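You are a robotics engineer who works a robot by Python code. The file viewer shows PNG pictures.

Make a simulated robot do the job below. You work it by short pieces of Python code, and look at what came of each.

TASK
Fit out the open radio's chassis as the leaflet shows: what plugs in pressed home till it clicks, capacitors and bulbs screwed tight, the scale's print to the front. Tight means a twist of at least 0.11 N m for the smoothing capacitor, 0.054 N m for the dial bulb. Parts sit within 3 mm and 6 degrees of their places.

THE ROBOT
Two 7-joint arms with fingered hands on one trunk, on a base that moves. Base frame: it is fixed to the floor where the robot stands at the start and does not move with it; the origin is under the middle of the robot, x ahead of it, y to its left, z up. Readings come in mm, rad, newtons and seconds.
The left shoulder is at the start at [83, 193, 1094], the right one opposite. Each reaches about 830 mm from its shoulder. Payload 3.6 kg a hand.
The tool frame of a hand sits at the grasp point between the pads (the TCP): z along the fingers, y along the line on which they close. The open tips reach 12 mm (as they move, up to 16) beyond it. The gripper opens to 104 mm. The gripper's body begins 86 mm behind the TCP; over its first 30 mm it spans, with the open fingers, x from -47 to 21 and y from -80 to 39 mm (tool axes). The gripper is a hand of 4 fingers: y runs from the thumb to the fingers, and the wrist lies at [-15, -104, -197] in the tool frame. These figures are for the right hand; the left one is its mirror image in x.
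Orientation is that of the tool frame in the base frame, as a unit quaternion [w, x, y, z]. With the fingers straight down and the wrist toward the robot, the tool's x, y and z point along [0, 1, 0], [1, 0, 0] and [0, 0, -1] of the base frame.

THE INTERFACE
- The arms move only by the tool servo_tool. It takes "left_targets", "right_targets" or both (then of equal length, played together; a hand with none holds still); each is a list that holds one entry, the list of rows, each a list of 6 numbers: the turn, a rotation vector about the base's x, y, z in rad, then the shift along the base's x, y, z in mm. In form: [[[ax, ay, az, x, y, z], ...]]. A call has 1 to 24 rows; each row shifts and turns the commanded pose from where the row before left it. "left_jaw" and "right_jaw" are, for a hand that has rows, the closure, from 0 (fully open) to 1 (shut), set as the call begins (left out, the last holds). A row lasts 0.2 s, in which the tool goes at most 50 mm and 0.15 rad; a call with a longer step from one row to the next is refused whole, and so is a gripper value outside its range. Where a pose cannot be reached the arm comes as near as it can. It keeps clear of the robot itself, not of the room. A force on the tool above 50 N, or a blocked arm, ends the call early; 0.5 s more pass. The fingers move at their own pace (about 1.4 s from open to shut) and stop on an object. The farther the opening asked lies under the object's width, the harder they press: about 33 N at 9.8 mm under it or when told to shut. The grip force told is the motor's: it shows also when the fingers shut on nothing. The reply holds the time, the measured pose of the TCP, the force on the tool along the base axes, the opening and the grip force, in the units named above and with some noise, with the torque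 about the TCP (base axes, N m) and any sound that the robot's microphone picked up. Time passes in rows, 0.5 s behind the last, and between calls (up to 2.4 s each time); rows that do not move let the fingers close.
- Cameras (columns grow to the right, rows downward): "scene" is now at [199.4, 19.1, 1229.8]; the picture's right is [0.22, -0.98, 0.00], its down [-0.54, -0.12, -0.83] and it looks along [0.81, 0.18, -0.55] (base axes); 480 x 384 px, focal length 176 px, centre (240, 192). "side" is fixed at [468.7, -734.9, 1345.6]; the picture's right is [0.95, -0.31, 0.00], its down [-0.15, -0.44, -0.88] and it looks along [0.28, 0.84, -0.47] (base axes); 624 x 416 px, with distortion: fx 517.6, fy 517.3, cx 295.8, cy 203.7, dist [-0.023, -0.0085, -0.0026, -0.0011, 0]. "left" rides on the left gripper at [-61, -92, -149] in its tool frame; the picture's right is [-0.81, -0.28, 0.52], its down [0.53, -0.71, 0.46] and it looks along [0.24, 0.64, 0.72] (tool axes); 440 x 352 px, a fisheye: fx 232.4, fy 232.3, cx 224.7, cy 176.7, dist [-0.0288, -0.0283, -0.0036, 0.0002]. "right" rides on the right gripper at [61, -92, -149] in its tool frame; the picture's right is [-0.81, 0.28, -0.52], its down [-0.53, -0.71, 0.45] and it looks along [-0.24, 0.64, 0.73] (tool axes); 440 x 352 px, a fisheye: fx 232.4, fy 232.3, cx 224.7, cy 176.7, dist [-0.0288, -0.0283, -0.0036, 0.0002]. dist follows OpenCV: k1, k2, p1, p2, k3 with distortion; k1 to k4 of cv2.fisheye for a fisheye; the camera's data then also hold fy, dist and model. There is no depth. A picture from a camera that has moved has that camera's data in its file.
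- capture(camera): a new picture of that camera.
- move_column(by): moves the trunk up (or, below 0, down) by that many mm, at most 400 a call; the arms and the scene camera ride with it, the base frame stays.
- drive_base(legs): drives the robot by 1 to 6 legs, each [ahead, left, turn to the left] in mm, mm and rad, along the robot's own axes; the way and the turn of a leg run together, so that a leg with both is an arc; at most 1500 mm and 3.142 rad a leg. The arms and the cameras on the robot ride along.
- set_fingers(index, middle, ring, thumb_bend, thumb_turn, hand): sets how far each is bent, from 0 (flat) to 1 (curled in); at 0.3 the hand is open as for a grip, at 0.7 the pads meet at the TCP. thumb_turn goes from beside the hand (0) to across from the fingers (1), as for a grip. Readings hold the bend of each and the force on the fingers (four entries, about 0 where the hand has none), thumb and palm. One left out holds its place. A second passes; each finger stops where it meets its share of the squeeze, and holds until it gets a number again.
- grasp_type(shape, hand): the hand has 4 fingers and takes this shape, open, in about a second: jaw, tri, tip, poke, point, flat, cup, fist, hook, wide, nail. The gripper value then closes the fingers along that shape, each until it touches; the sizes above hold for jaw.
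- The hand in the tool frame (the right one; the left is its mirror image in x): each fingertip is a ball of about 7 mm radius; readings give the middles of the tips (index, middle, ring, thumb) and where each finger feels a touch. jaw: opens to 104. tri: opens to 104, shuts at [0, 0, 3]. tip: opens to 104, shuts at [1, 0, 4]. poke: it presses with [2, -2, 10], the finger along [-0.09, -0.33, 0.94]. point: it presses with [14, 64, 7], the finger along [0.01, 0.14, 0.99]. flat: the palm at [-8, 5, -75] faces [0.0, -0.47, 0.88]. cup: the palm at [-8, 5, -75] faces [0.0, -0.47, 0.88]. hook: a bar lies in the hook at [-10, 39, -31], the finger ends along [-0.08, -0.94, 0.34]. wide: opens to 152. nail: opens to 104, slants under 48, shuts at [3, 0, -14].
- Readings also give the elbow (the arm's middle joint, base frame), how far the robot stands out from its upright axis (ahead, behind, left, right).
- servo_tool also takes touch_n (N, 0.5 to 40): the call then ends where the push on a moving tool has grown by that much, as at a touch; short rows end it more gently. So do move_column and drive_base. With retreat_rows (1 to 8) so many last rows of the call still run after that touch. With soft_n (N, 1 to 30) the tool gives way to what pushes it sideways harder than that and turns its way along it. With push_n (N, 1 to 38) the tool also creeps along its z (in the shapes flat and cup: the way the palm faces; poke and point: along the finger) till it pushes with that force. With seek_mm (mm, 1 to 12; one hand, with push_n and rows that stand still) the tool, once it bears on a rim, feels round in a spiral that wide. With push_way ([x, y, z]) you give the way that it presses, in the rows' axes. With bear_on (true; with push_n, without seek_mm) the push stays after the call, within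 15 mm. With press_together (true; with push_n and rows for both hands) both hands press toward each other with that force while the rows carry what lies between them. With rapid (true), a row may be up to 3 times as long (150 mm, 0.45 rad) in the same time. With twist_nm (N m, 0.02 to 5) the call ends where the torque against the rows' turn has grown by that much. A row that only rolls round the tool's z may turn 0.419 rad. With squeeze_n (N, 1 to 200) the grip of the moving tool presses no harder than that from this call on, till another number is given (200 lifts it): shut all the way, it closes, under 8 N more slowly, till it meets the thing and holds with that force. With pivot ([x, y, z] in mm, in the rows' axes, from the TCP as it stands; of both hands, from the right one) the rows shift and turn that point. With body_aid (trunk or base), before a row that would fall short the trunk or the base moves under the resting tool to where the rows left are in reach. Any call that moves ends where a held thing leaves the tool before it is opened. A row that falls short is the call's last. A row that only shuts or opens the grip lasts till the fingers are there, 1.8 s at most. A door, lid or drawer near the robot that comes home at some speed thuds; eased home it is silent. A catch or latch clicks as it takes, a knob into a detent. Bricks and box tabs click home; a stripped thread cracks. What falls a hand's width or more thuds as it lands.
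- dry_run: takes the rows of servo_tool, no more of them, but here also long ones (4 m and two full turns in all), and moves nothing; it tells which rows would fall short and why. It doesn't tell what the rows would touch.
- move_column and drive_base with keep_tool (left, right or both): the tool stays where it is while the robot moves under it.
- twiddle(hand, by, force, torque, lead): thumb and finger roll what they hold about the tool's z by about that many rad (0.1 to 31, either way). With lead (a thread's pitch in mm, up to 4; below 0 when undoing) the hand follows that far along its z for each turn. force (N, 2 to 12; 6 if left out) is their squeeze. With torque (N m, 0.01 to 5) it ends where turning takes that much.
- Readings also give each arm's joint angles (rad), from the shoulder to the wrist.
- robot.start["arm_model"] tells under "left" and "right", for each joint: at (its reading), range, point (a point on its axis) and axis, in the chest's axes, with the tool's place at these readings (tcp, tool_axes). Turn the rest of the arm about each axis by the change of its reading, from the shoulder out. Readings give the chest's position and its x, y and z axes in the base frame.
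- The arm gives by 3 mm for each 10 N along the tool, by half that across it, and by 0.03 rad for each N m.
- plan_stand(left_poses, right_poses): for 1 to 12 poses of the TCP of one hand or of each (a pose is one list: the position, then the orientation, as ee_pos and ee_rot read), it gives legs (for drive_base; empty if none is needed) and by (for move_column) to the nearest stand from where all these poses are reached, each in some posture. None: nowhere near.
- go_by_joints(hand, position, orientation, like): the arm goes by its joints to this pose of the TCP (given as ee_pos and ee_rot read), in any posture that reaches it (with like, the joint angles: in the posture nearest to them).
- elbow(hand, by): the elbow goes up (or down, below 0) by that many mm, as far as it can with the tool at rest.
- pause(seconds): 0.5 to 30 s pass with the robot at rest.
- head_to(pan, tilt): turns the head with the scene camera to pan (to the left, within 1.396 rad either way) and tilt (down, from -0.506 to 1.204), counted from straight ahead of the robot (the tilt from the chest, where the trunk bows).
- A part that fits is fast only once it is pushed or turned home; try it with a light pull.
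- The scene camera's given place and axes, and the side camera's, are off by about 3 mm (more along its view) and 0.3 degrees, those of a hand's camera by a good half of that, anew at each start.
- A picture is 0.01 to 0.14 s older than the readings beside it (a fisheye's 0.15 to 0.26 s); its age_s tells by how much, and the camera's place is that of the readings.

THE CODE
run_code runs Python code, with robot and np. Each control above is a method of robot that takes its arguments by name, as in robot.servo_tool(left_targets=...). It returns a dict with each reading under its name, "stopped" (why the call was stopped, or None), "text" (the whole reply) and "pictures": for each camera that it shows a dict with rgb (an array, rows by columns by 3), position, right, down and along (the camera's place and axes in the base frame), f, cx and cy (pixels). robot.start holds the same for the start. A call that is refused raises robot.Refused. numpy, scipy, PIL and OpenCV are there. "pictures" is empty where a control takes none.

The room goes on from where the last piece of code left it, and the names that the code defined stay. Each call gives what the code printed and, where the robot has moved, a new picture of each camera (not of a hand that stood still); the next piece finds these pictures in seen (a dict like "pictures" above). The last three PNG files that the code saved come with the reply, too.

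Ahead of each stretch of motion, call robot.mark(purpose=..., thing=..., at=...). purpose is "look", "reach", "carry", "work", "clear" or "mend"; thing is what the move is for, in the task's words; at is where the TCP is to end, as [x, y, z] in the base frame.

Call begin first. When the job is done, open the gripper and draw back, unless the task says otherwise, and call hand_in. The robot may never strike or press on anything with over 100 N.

Request:
begin()

```text
The code runs in /workdir/runs/start0.
clock: 0.0
left_ee_pos: [472.3, 243.3, 1083.6]
left_ee_rot: [0.0, 0.707, 0.708, 0.0]
left_ft_force: [-0.1, 1.0, 0.0]
left_moment: [-0.01, 0.05, -0.02]
left_width: 103.7
left_grasp_force: 0.1
left_shape: jaw
left_bend: [0.3, 0.3, 0.3, 0.3, 0.97]
left_finger forces: [0.1, 0.1, 0.0, 0.1, 0.0, 0.0]
left_fingertips: [[-6.4, 57.9, 3.2], [11.3, 59.5, 4.8], [27.9, 60.5, -0.3], [0.0, -58.7, 2.2]]
left_joint angles: [1.897, 0.944, -0.531, 2.115, 1.258, -2.011, 0.84]
left_elbow: [278.9, 436.0, 1069.3]
right_ee_pos: [560.9, -179.4, 1136.4]
right_ee_rot: [0.0, 0.707, 0.707, 0.001]
right_ft_force: [0.8, -0.1, 0.6]
right_moment: [0.0, -0.02, 0.02]
right_width: 103.6
right_grasp_force: 0.1
right_shape: jaw
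right_bend: [0.3, 0.3, 0.3, 0.3, 0.97]
right_finger forces: [0.0, 0.1, 0.0, 0.0, 0.0, 0.0]
right_fingertips: [[6.1, 58.4, 3.4], [-10.7, 58.8, 4.4], [-28.2, 59.5, -0.1], [0.2, -58.7, 1.6]]
right_joint angles: [2.253, 0.684, -0.899, 1.686, -1.965, 1.901, -2.347]
right_elbow: [339.3, -373.1, 1137.8]
trunk travel left (down, up): [-325.0, 211.0]
robot x, y, heading: [0.6, -1.6, -0.005]
stands out: [636.0, 279.0, 515.0, 451.0]
chest position: [65.9, 1.0, 1105.6]
chest axes: [[0.8388, 0.0, -0.5444], [0.0, 1.0, 0.0], [0.5444, 0.0, 0.8388]]
head pan, tilt: [0.218, 0.585]
at 0 s; pictures: scene, right, left, side
```

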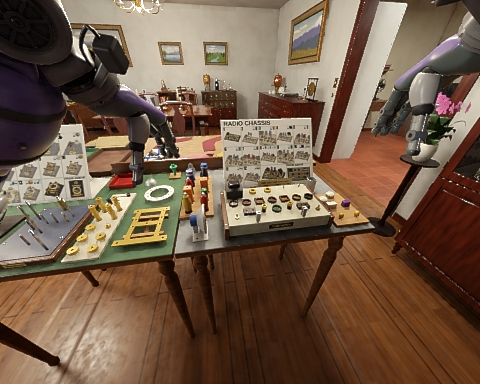

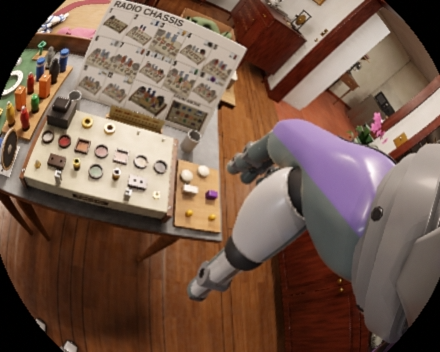

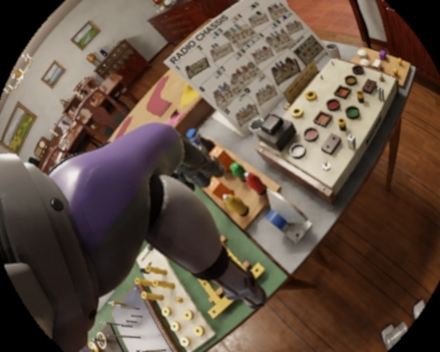

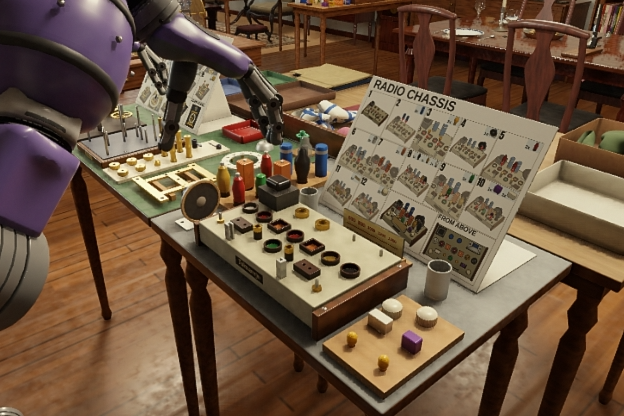

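```python
import cv2, os, json
from PIL import Image
print(os.getcwd(), os.listdir('.'))
S=robot.start
print(S.keys())
for k,v in S['pictures'].items():
    print(k,{a:(b if a!='rgb' else b.shape) for a,b in v.items()})
print(S['arm_model'])
def up(img,box=None,s=3,name='a.png'):
    if box is not None:
        x0,y0,x1,y1=box; img=img[y0:y1,x0:x1]
    o=cv2.resize(img,None,fx=s,fy=s,interpolation=cv2.INTER_CUBIC)
    Image.fromarray(o).save(name)
up(S['pictures']['side']['rgb'],(320,60,570,300),5,'a.png')
up(S['pictures']['side']['rgb'],(150,110,480,410),4,'b.png')
up(S['pictures']['scene']['rgb'],(160,100,380,260),6,'c.png')
```

```text
/workdir/runs/start0 ['now.json', '.link', '.new', '.mark', '.shown', 'printed.txt', 'pics']
dict_keys(['stopped', 'text', 'clock', 'left_ee_pos', 'left_ee_rot', 'left_ft_force', 'left_moment', 'left_width', 'left_grasp_force', 'left_shape', 'left_bend', 'left_finger forces', 'left_fingertips', 'left_joint angles', 'left_elbow', 'right_ee_pos', 'right_ee_rot', 'right_ft_force', 'right_moment', 'right_width', 'right_grasp_force', 'right_shape', 'right_bend', 'right_finger forces', 'right_fingertips', 'right_joint angles', 'right_elbow', 'trunk travel left (down, up)', 'robot x, y, heading', 'stands out', 'chest position', 'chest axes', 'head pan, tilt', 'pictures', 'arm_model'])
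scene {'position': array([ 199.4,   19.1, 1229.8]), 'right': array([ 0.2157, -0.9765,  0.    ]), 'down': array([-0.5384, -0.1189, -0.8343]), 'along': array([ 0.8146,  0.1799, -0.5513]), 'f': 176.0, 'cx': 240.0, 'cy': 192.0, 'age_s': 0.029, 'rgb': (384, 480, 3)}
right {'position': array([ 468.1, -116.8, 1286.3]), 'right': array([ 0.2738, -0.8094,  0.5194]), 'down': array([-0.7129, -0.5334, -0.4553]), 'along': array([ 0.6456, -0.2457, -0.7231]), 'f': 232.4, 'cx': 224.7, 'cy': 176.7, 'fy': 232.3, 'dist': array([-0.0288, -0.0283, -0.0036,  0.0002]), 'model': 'fisheye', 'age_s': 0.221, 'rgb': (352, 440, 3)}
left {'position': array([ 379.7,  182.5, 1234.1]), 'right': array([-0.2754, -0.8105, -0.5169]), 'down': array([-0.7127,  0.533 , -0.4561]), 'along': array([ 0.6452,  0.2427, -0.7244]), 'f': 232.4, 'cx': 224.7, 'cy': 176.7, 'fy': 232.3, 'dist': array([-0.0288, -0.0283, -0.0036,  0.0002]), 'model': 'fisheye', 'age_s': 0.231, 'rgb': (352, 440, 3)}
side {'position': array([ 468.7, -734.9, 1345.6]), 'right': array([ 0.9498, -0.3127,  0.    ]), 'down': array([-0.1463, -0.4444, -0.8838]), 'along': array([ 0.2764,  0.8395, -0.4678]), 'f': 517.6, 'cx': 295.8, 'cy': 203.7, 'fy': 517.3, 'dist': array([-0.023 , -0.0085, -0.0026, -0.0011,  0.    ]), 'model': 'radial', 'age_s': 0.088, 'rgb': (416, 624, 3)}
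{'left': {'at': [1.8977, 0.94352, -0.5311, 2.11551, 1.25908, -2.0101, 0.83985], 'range': [[-1.15192, 2.96706], [-0.40143, 2.56563], [-2.56563, 2.56563], [0.03491, 2.51327], [-2.86234, 2.86234], [-2.00713, 2.00713], [-3.00197, 3.00197]], 'point': [[20.0, 124.6, 0.0], [20.0, 192.6, 0.0], [72.0, 268.4, 17.6], [196.7, 436.6, 86.4], [194.4, 390.2, 171.2], [156.7, 258.2, 310.9], [208.4, 258.2, 292.1]], 'axis': [[0.0, -1.0, 0.0], [-0.3211, 0.0, 0.9471], [-0.5558, -0.8097, -0.1884], [0.8238, -0.506, -0.2555], [0.1927, 0.6738, -0.7133], [-0.2548, -0.6677, -0.6995], [-0.9396, -0.0001, 0.3423]], 'slides': [False, False, False, False, False, False, False], 'tcp': [351.7, 243.2, 202.3], 'tool_axes': [[-0.0001, 1.0, 0.0], [0.8389, 0.0001, 0.5443], [0.5443, 0.0, -0.8389]]}, 'right': {'at': [2.25409, 0.68382, -0.89919, 1.68529, -1.96507, 1.90049, -2.34747], 'range': [[-1.15192, 2.96706], [-0.40143, 2.56563], [-2.56563, 2.56563], [0.03491, 2.51327], [-2.86234, 2.86234], [-2.00713, 2.00713], [-3.00197, 3.00197]], 'point': [[20.0, -124.6, 0.0], [20.0, -192.6, 0.0], [76.3, -251.8, 45.8], [207.3, -372.0, 175.9], [217.5, -326.1, 260.3], [202.3, -193.9, 404.0], [254.0, -193.9, 385.2]], 'axis': [[0.0, -1.0, 0.0], [0.6313, 0.0, -0.7755], [0.6011, -0.6318, 0.4893], [-0.7991, -0.4823, 0.359], [-0.0778, 0.675, 0.7337], [-0.2434, 0.7008, -0.6705], [0.9399, -0.0002, -0.3414]], 'slides': [False, False, False, False, False, False, False], 'tcp': [397.4, -179.0, 295.6], 'tool_axes': [[0.0001, 1.0, -0.0003], [0.8383, 0.0001, 0.5452], [0.5452, -0.0003, -0.8383]]}}
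at 0 s; pictures: a.png, b.png, c.png
```

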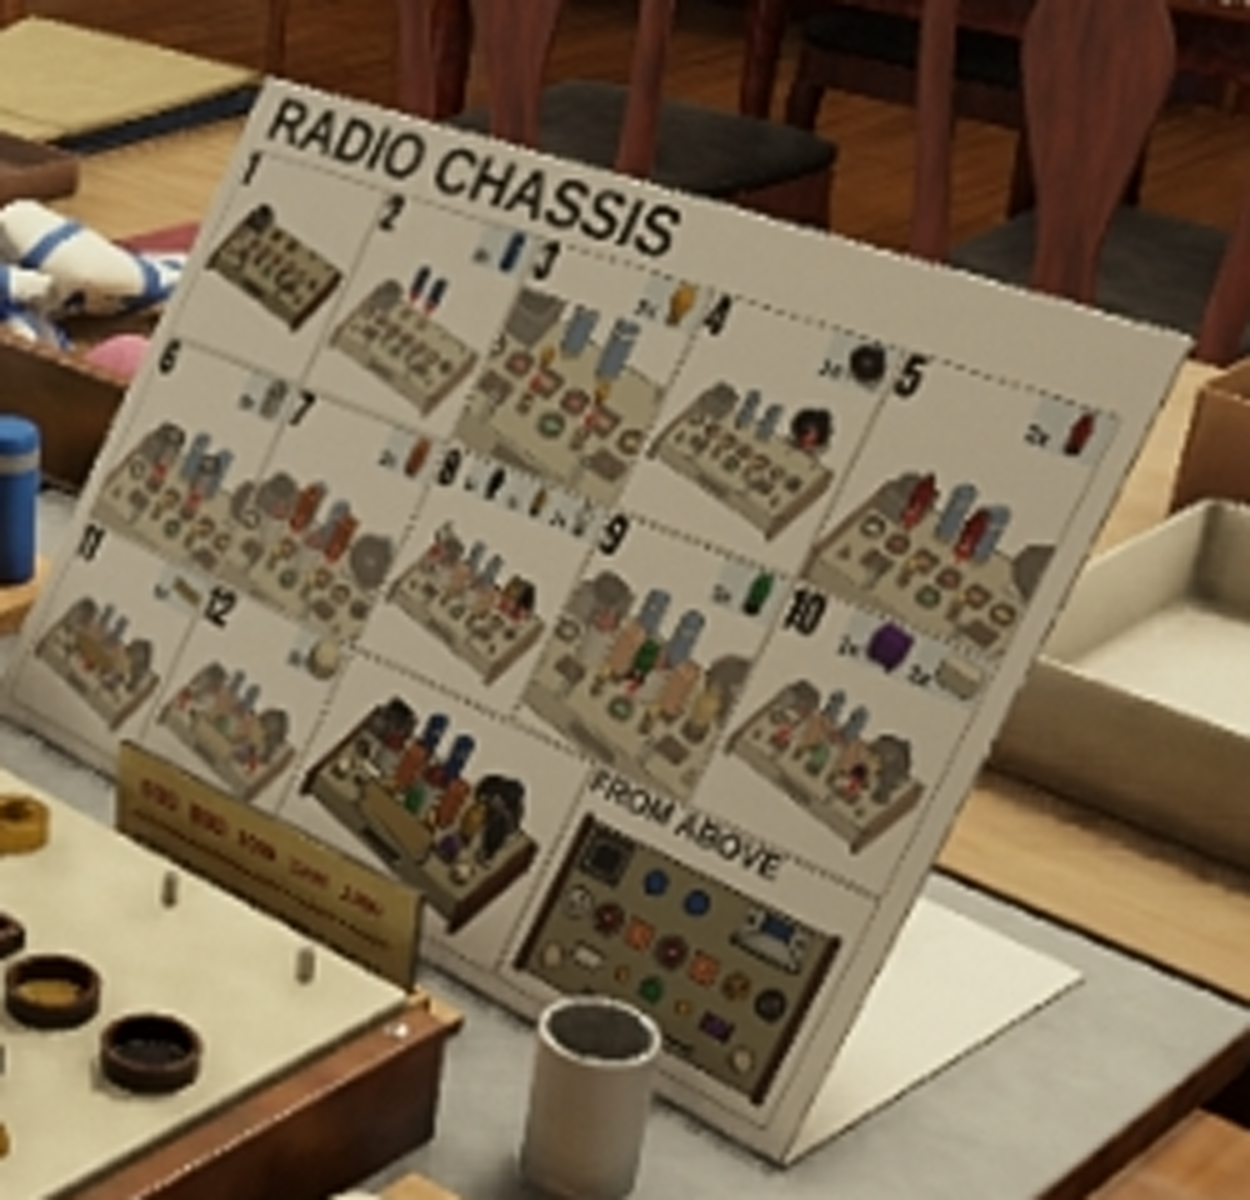

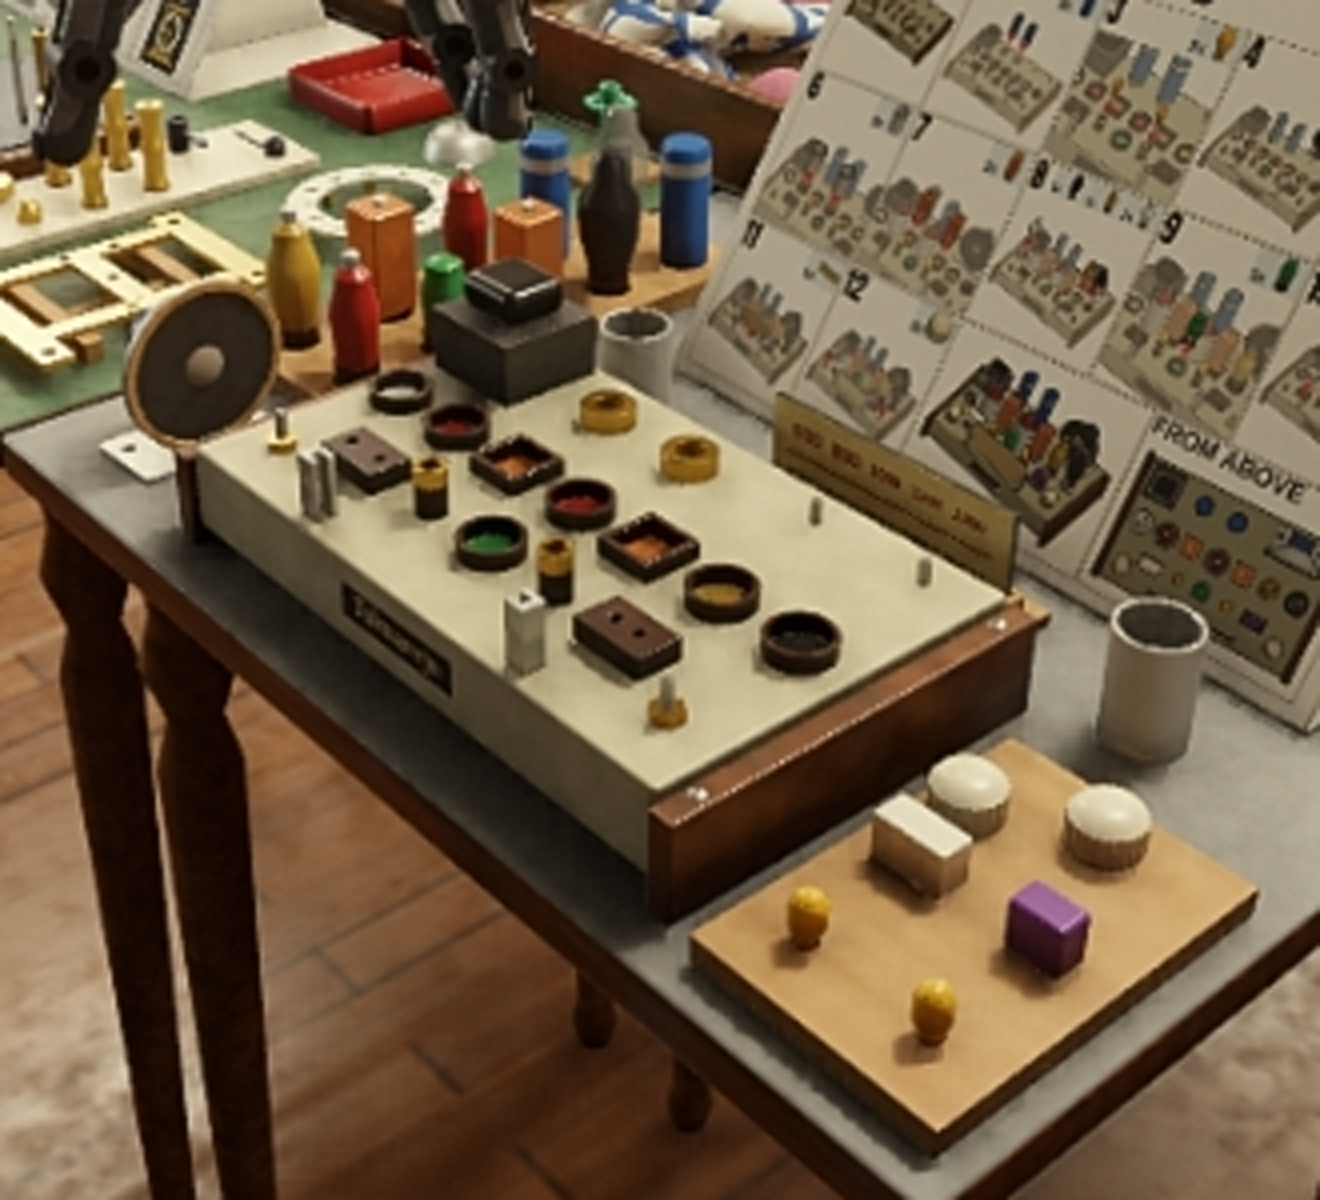

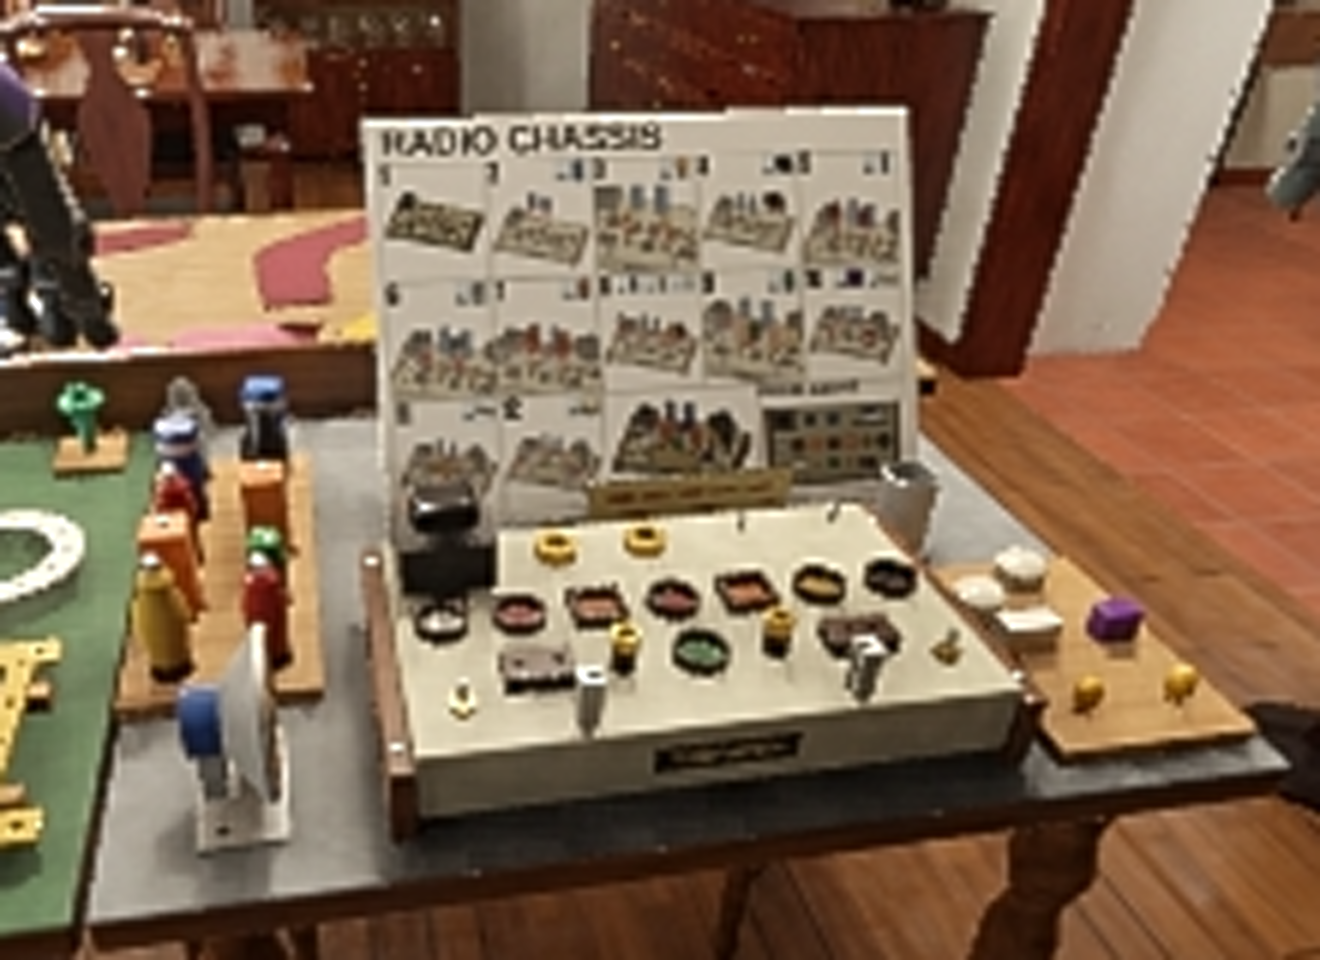

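```python
import time
def cap(c):
    r=robot.capture(camera=c); return r['pictures'][c]
def capavg(c,n=6):
    ps=[cap(c) for i in range(n)]
    p=dict(ps[-1]); p['rgb']=np.clip(np.mean([q['rgb'].astype(float) for q in ps],0)+0.5,0,255).astype(np.uint8)
    p['all']=[q['rgb'] for q in ps]
    return p
t=time.time()
P0={c:capavg(c,8) for c in ['side','scene','left','right']}
print(time.time()-t)
for c in P0:
    a=P0[c]['all']; print(c,np.abs(a[0].astype(float)-a[1]).mean(), P0[c]['position'])
up(P0['right']['rgb'],(0,0,260,250),5,'a.png')
up(P0['left']['rgb'],(160,0,430,260),5,'b.png')
up(P0['side']['rgb'],(320,60,570,300),5,'c.png')
print(robot.capture(camera='side')['text'])
```

```text
18.777368783950806
side 0.7940037393162394 [ 468.7 -734.9 1345.6]
scene 0.8064850983796297 [ 199.4   19.1 1229.8]
left 2.9049306990358126 [ 379.7  182.5 1234.1]
right 1.6278538223140495 [ 468.1 -116.8 1286.3]
taken
at 0 s; pictures: a.png, b.png, c.png
```

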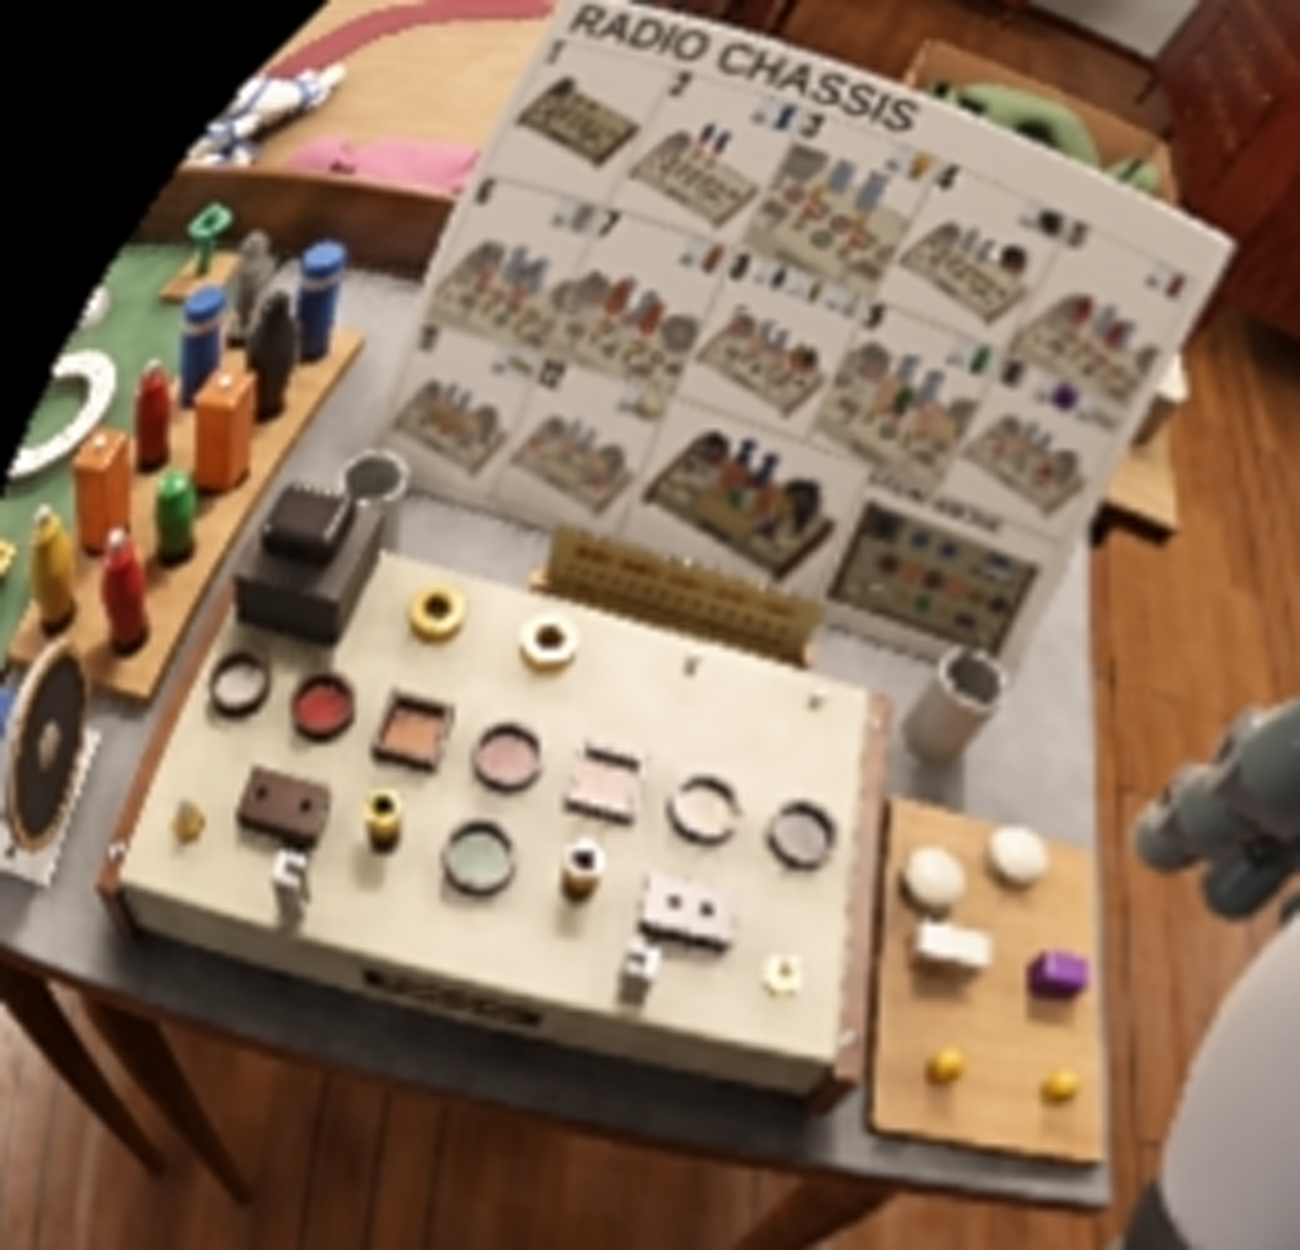

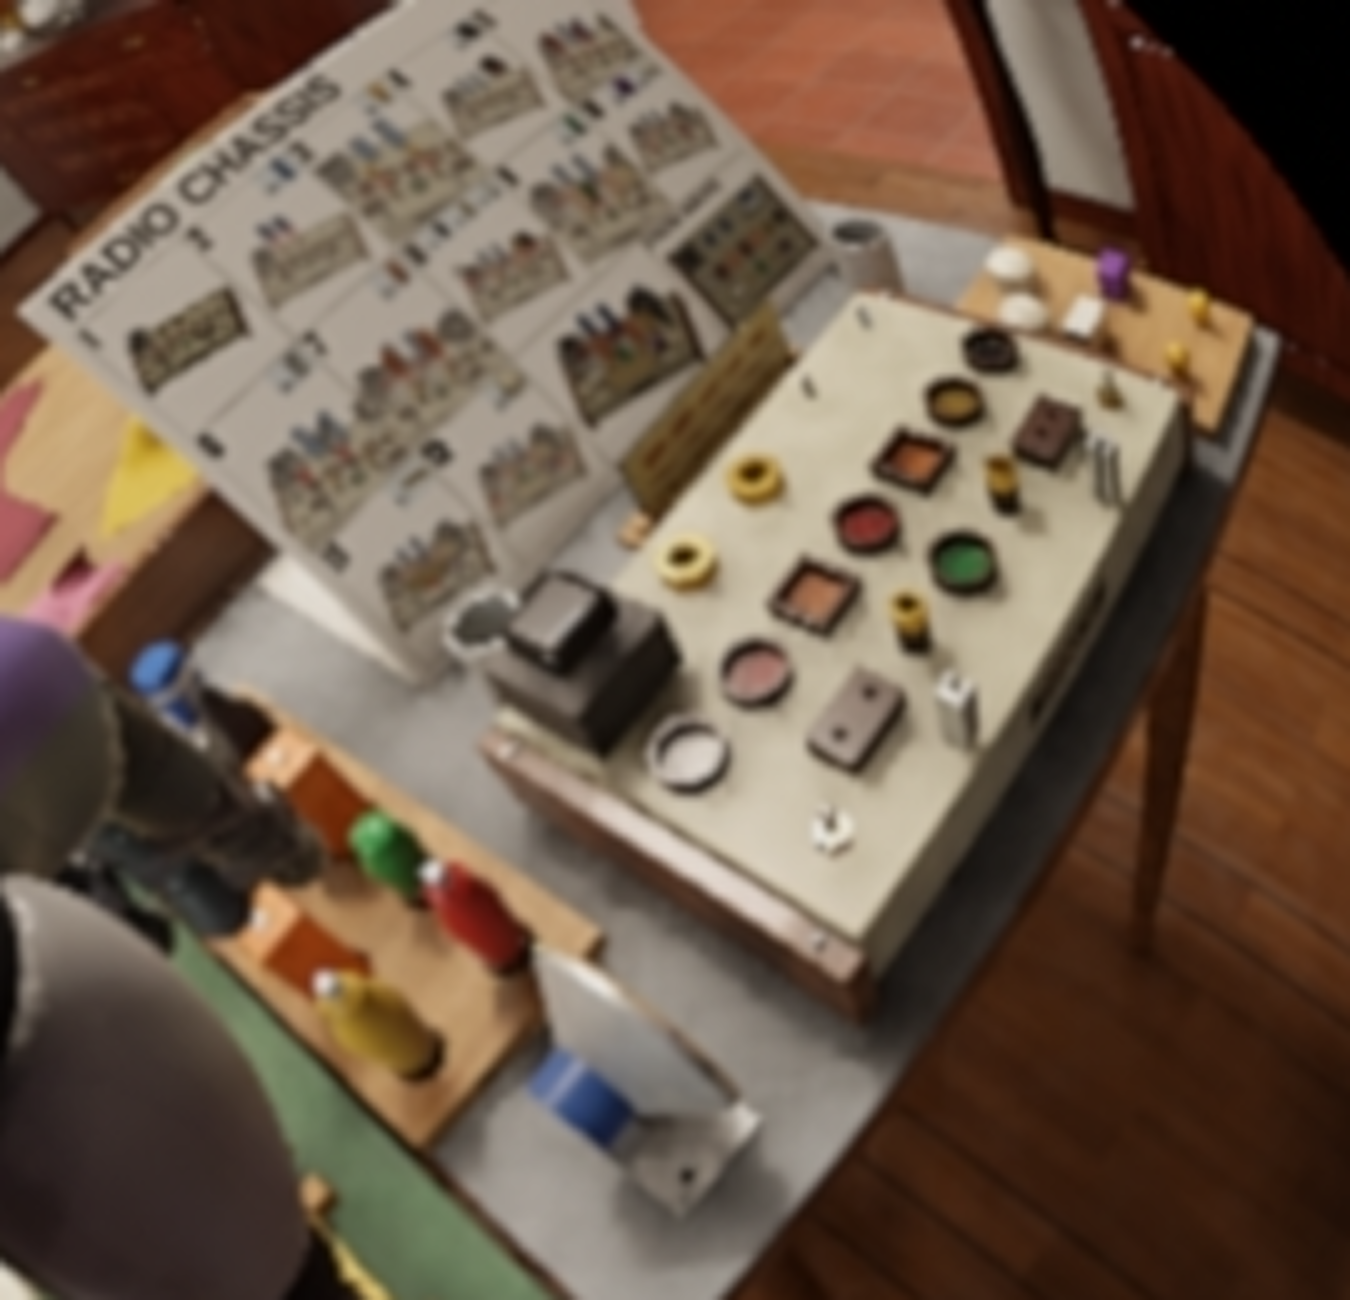

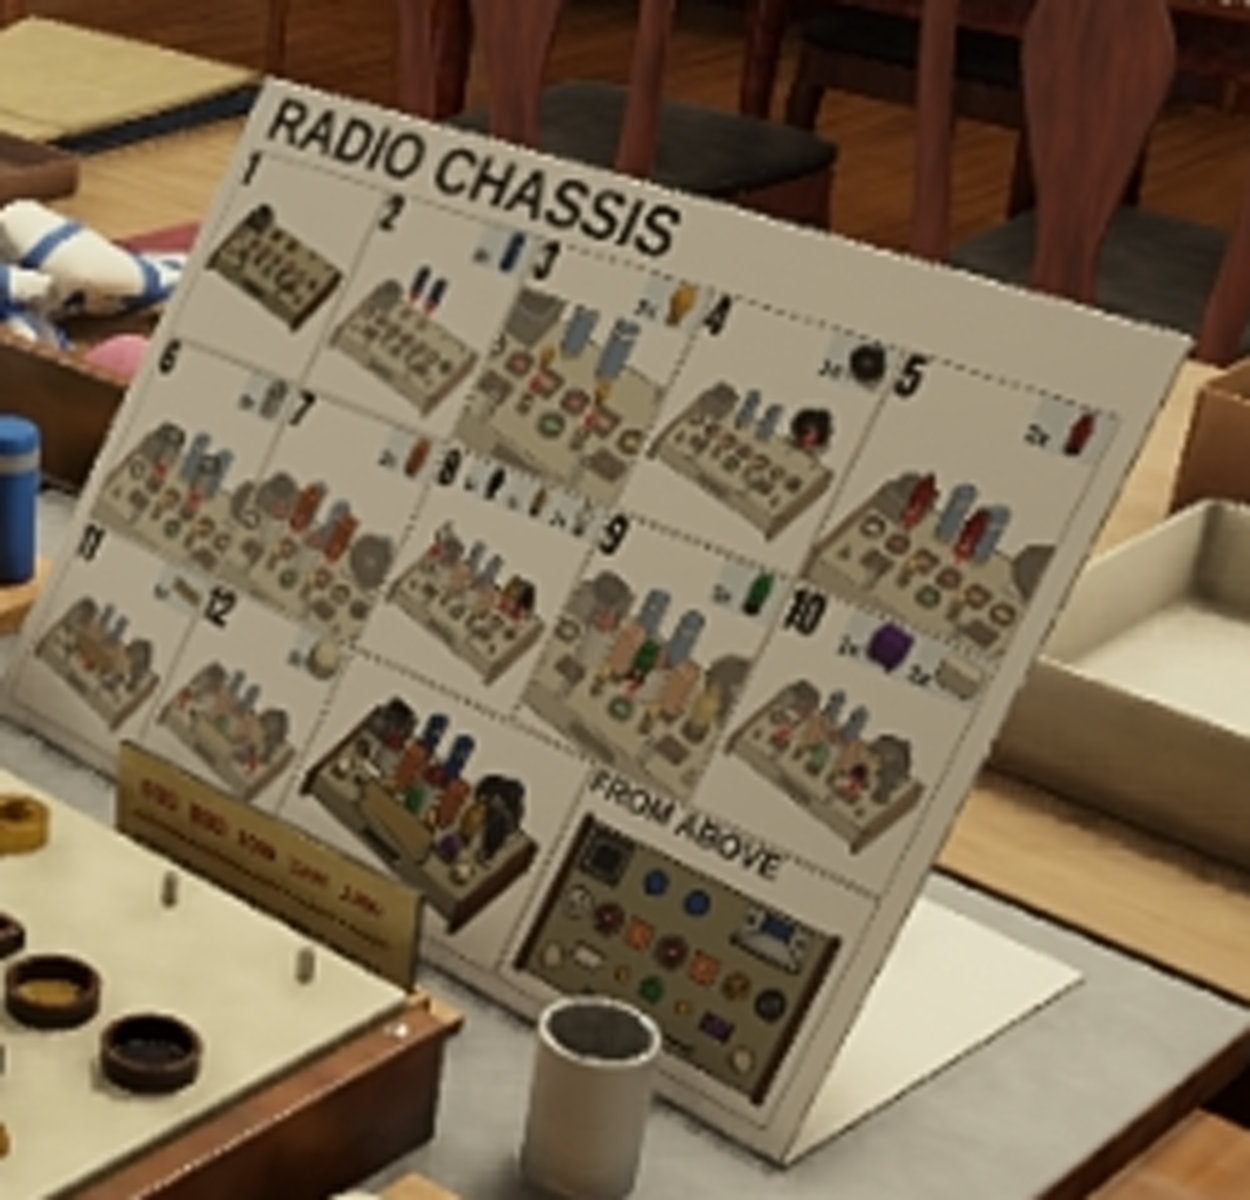

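```python
lib = r'''
import numpy as np, cv2, time
from PIL import Image
from scipy.spatial.transform import Rotation as Rot
from scipy.optimize import least_squares
def camR(p): 
    R=np.array([p['right'],p['down'],p['along']],float)
    u,s,vt=np.linalg.svd(R); return u@vt
def proj(p,X):
    X=np.atleast_2d(np.array(X,float)); c=(X-p['position'])@camR(p).T
    fx=p['f']; fy=p.get('fy',fx); m=p.get('model',None)
    if m=='fisheye':
        r=np.hypot(c[:,0],c[:,1])+1e-12; th=np.arctan2(r,c[:,2]); k=p['dist']
        td=th*(1+k[0]*th**2+k[1]*th**4+k[2]*th**6+k[3]*th**8)
        x=c[:,0]/r*td; y=c[:,1]/r*td
    else:
        x=c[:,0]/c[:,2]; y=c[:,1]/c[:,2]
        if m is not None:
            k1,k2,p1,p2,k3=p['dist']; r2=x*x+y*y; g=1+k1*r2+k2*r2**2+k3*r2**3
            x,y=x*g+2*p1*x*y+p2*(r2+2*x*x), y*g+p1*(r2+2*y*y)+2*p2*x*y
    return np.stack([fx*x+p['cx'],fy*y+p['cy']],1)
def ray(p,uv):
    fx=p['f']; fy=p.get('fy',fx); m=p.get('model',None)
    x=(uv[0]-p['cx'])/fx; y=(uv[1]-p['cy'])/fy
    if m=='fisheye':
        td=np.hypot(x,y)+1e-12; th=td; k=p['dist']
        for i in range(30): th=td/(1+k[0]*th**2+k[1]*th**4+k[2]*th**6+k[3]*th**8)
        d=np.array([x/td*np.sin(th),y/td*np.sin(th),np.cos(th)])
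    else:
        if m is not None:
            k1,k2,p1,p2,k3=p['dist']; x0,y0=x,y
            for i in range(20):
                r2=x*x+y*y; g=1+k1*r2+k2*r2**2+k3*r2**3
                x,y=(x0-2*p1*x*y-p2*(r2+2*x*x))/g,(y0-p1*(r2+2*y*y)-2*p2*x*y)/g
        d=np.array([x,y,1.]); d/=np.linalg.norm(d)
    return camR(p).T@d
def onz(p,uv,z):
    d=ray(p,uv); return p['position']+d*(z-p['position'][2])/d[2]
def tri(obs):
    A=np.zeros((3,3)); b=np.zeros(3)
    for p,uv in obs:
        d=ray(p,uv); M=np.eye(3)-np.outer(d,d); A+=M; b+=M@p['position']
    X=np.linalg.solve(A,b)
    r=least_squares(lambda X:np.concatenate([proj(p,X)[0]-uv for p,uv in obs]),X)
    return r.x, r.fun
def zp(px,py,box,s):
    # zoomed pixel -> image pixel (pixel centres on integers)
    return np.array([box[0]+(px+0.5)/s-0.5, box[1]+(py+0.5)/s-0.5])
def ortho(p,z,xr,yr,s=3,name=None,grid=20):
    # top view at height z: up = +x, left = +y
    xs=np.arange(xr[1],xr[0],-1/s); ys=np.arange(yr[1],yr[0],-1/s)
    Y,X=np.meshgrid(ys,xs); uv=proj(p,np.stack([X.ravel(),Y.ravel(),np.full(X.size,z)],1)).astype(np.float32)
    o=cv2.remap(p['rgb'],uv[:,0].reshape(X.shape),uv[:,1].reshape(X.shape),cv2.INTER_CUBIC)
    if grid:
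        o2=o.copy()
        for x in np.arange(np.ceil(xr[0]/grid)*grid,xr[1],grid):
            r=int(round((xr[1]-x)*s)); cv2.line(o2,(0,r),(o.shape[1],r),(0,255,255),1)
        for y in np.arange(np.ceil(yr[0]/grid)*grid,yr[1],grid):
            c=int(round((yr[1]-y)*s)); cv2.line(o2,(c,0),(c,o.shape[0]),(0,255,255),1)
        o=cv2.addWeighted(o,0.7,o2,0.3,0)
        for x in np.arange(np.ceil(xr[0]/grid)*grid,xr[1],grid):
            r=int(round((xr[1]-x)*s)); cv2.putText(o,'%d'%x,(2,r-2),0,0.4,(0,255,255),1)
        for y in np.arange(np.ceil(yr[0]/grid)*grid,yr[1],grid):
            c=int(round((yr[1]-y)*s)); cv2.putText(o,'%d'%y,(c+2,12),0,0.4,(0,255,255),1)
    if name: Image.fromarray(o).save(name)
    return o
'''
open('lib.py','w').write(lib); exec(lib)
bs=((150,110),4); bc=((160,100),6); br=((0,0),5); bl=((160,0),5)
F={
'cap1':dict(side=(608,405),scene=(555,545),right=(437,607),left=(685,558)),
'cap2':dict(side=(690,452),scene=(645,537),right=(549,637),left=(755,473)),
'vW':dict(side=(401,386),scene=(441,617),right=(239,680),left=(687,752)),
'vR1':dict(side=(457,421),scene=(519,609),right=(323,704),left=(755,671)),
'if1':dict(side=(517,459),scene=(596,602),right=(414,729),left=(814,594)),
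'vR2':dict(side=(580,497),scene=(673,595),right=(508,755),left=(867,521)),
'if2':dict(side=(648,540),scene=(747,588),right=(605,781),left=(913,458)),
'vY':dict(side=(722,586),scene=(819,580),right=(704,807),left=(955,399)),
'vB':dict(side=(800,635),scene=(890,573),right=(802,832),left=(990,347)),
'vG':dict(side=(491,536),scene=(701,648),right=(479,856),left=(963,560)),
'b1':dict(side=(430,464),scene=(625,630),right=(383,804),left=(908,604)),
'b2':dict(side=(556,543),scene=(778,615),right=(583,858),left=(1001,466)),
'sFL':dict(scene=(397,748),right=(116,850),left=(821,943)),
'sFR':dict(side=(697,795),scene=(1020,682),right=(847,1037)),
'sBL':dict(scene=(371,561),left=(511,748)),
'sBR':dict(side=(997,624),right=(877,720)),
'pin1':dict(side=(816,499),right=(692,660),left=(805,378)),
'pin2':dict(side=(925,561),right=(820,697),left=(861,311)),
}
B=dict(side=bs,scene=bc,right=br,left=bl)
for k,v in F.items():
    X,r=tri([(P0[c],zp(*uv,*B[c])) for c,uv in v.items()]); print(k,X.round(1),r.round(1))
```

```text
cap1 [753.3  92.4 867.1] [ 0.2 -0.1  0.6  0.4 -0.5  0.2 -0.3 -0.2]
cap2 [774.6  37.9 867.5] [ 0.1 -0.3  0.6  0.4 -0.2  0.5 -0.5  0. ]
vW [663.7 145.1 865.3] [ 0.2  0.1  0.2  1.  -0.8 -0.2 -0.2 -0.6]
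vR1 [680.2 101.9 865.3] [-0.   0.2  0.5  1.2 -0.8 -0.1 -0.5 -0.9]
if1 [697.3  59.1 865.1] [ 0.   0.1  0.7  1.1 -0.8 -0.1 -0.6 -0.8]
vR2 [713.6  16.1 866.3] [-0.1  0.1  0.6  0.9 -0.5 -0.1 -0.5 -0.6]
if2 [730.6 -26.  865.9] [-0.1  0.   0.6  0.9 -0.3 -0.  -0.6 -0.5]
vY [747.8 -68.8 865.9] [-0.2 -0.1  0.8  1.   0.   0.  -0.9 -0.2]
vB [ 764.9 -111.2  865.8] [-0.1 -0.3  0.8  1.   0.   0.1 -0.9 -0. ]
vG [667.1  -2.1 866. ] [-0.1  0.1  0.6  0.9 -0.5 -0.  -0.6 -0.7]
b1 [651.7  39.  882.6] [ 0.2 -0.2  0.6  1.1 -0.6  0.5 -0.8 -0.7]
b2 [683.8 -42.1 883.3] [-0.2  0.1  1.1  0.8 -0.4  0.3 -1.2 -0.6]
sFL [568.6 143.9 852.8] [ 0.3  1.2 -0.9  0.5 -0.8 -1.1]
sFR [ 698.  -173.4  849.9] [ 0.3 -0.3 -0.1  0.4 -0.1  0.4]
sBL [718.2 205.7 862.8] [-0.2  0.2  0.  -0.2]
sBR [ 855.5 -111.5  851.6] [ 0.3 -0.3 -0.3  0.5]
pin1 [810.6 -22.8 869.2] [-0.2  0.1  0.2 -0.2 -0.   0.1]
pin2 [834.7 -82.3 868.5] [-0.   0.1 -0.  -0.1  0.1 -0. ]
at 0 s; pictures: none, as the robot has not moved
```

```python
# leaflet rectification from side + right
L=dict(TL=dict(side=zp(266,78,(320,60),5),scene=zp(363,118,*bc),left=zp(18,312,*bl)),
 TR=dict(side=zp(1190,343,(320,60),5),scene=zp(906,108,*bc),right=zp(1236,242,*br)),
 BR=dict(side=zp(783,1163,(320,60),5),right=zp(1010,672,*br)),
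 BL=dict(side=zp(675,365,*bs),left=zp(415,683,*bl)))
LC={}
for k,v in L.items():
    X,r=tri([(P0[c],uv) for c,uv in v.items()]); LC[k]=X; print(k,X.round(1),r.round(1))
def rectl(p,s=3.2,u0=0,u1=1,v0=0,v1=1):
    a=LC['TL']; eu=LC['TR']-a; ev=LC['BR']-LC['TR']
    W=int(np.linalg.norm(eu)*s*(u1-u0)); H=int(np.linalg.norm(ev)*s*(v1-v0))
    U,V=np.meshgrid(np.linspace(u0,u1,W),np.linspace(v0,v1,H))
    uv=proj(p,a+U.reshape(-1,1)*eu+V.reshape(-1,1)*ev).astype(np.float32)
    return cv2.remap(p['rgb'],uv[:,0].reshape(H,W),uv[:,1].reshape(H,W),cv2.INTER_LANCZOS4)
Image.fromarray(rectl(P0['side'],4)).save('a.png')
ortho(P0['right'],866,(520,960),(-340,320),2.2,'b.png',40)
ortho(P0['side'],815,(480,960),(-340,380),2.0,'c.png',40)
```

```text
TL [ 980.1  281.8 1067.3] [ 0.1 -0.5 -0.2  0.8  0.2 -0. ]
TR [1119.8 -114.7 1064.7] [ 0.1 -0.5  0.4  0.8 -0.4  0.3]
BR [ 982.5 -161.8  803.4] [ 0.9 -1.  -1.2  2.1]
BL [843.4 235.  805.6] [ 0.7 -1.   1.   1. ]
at 0 s; pictures: a.png, b.png, c.png
```

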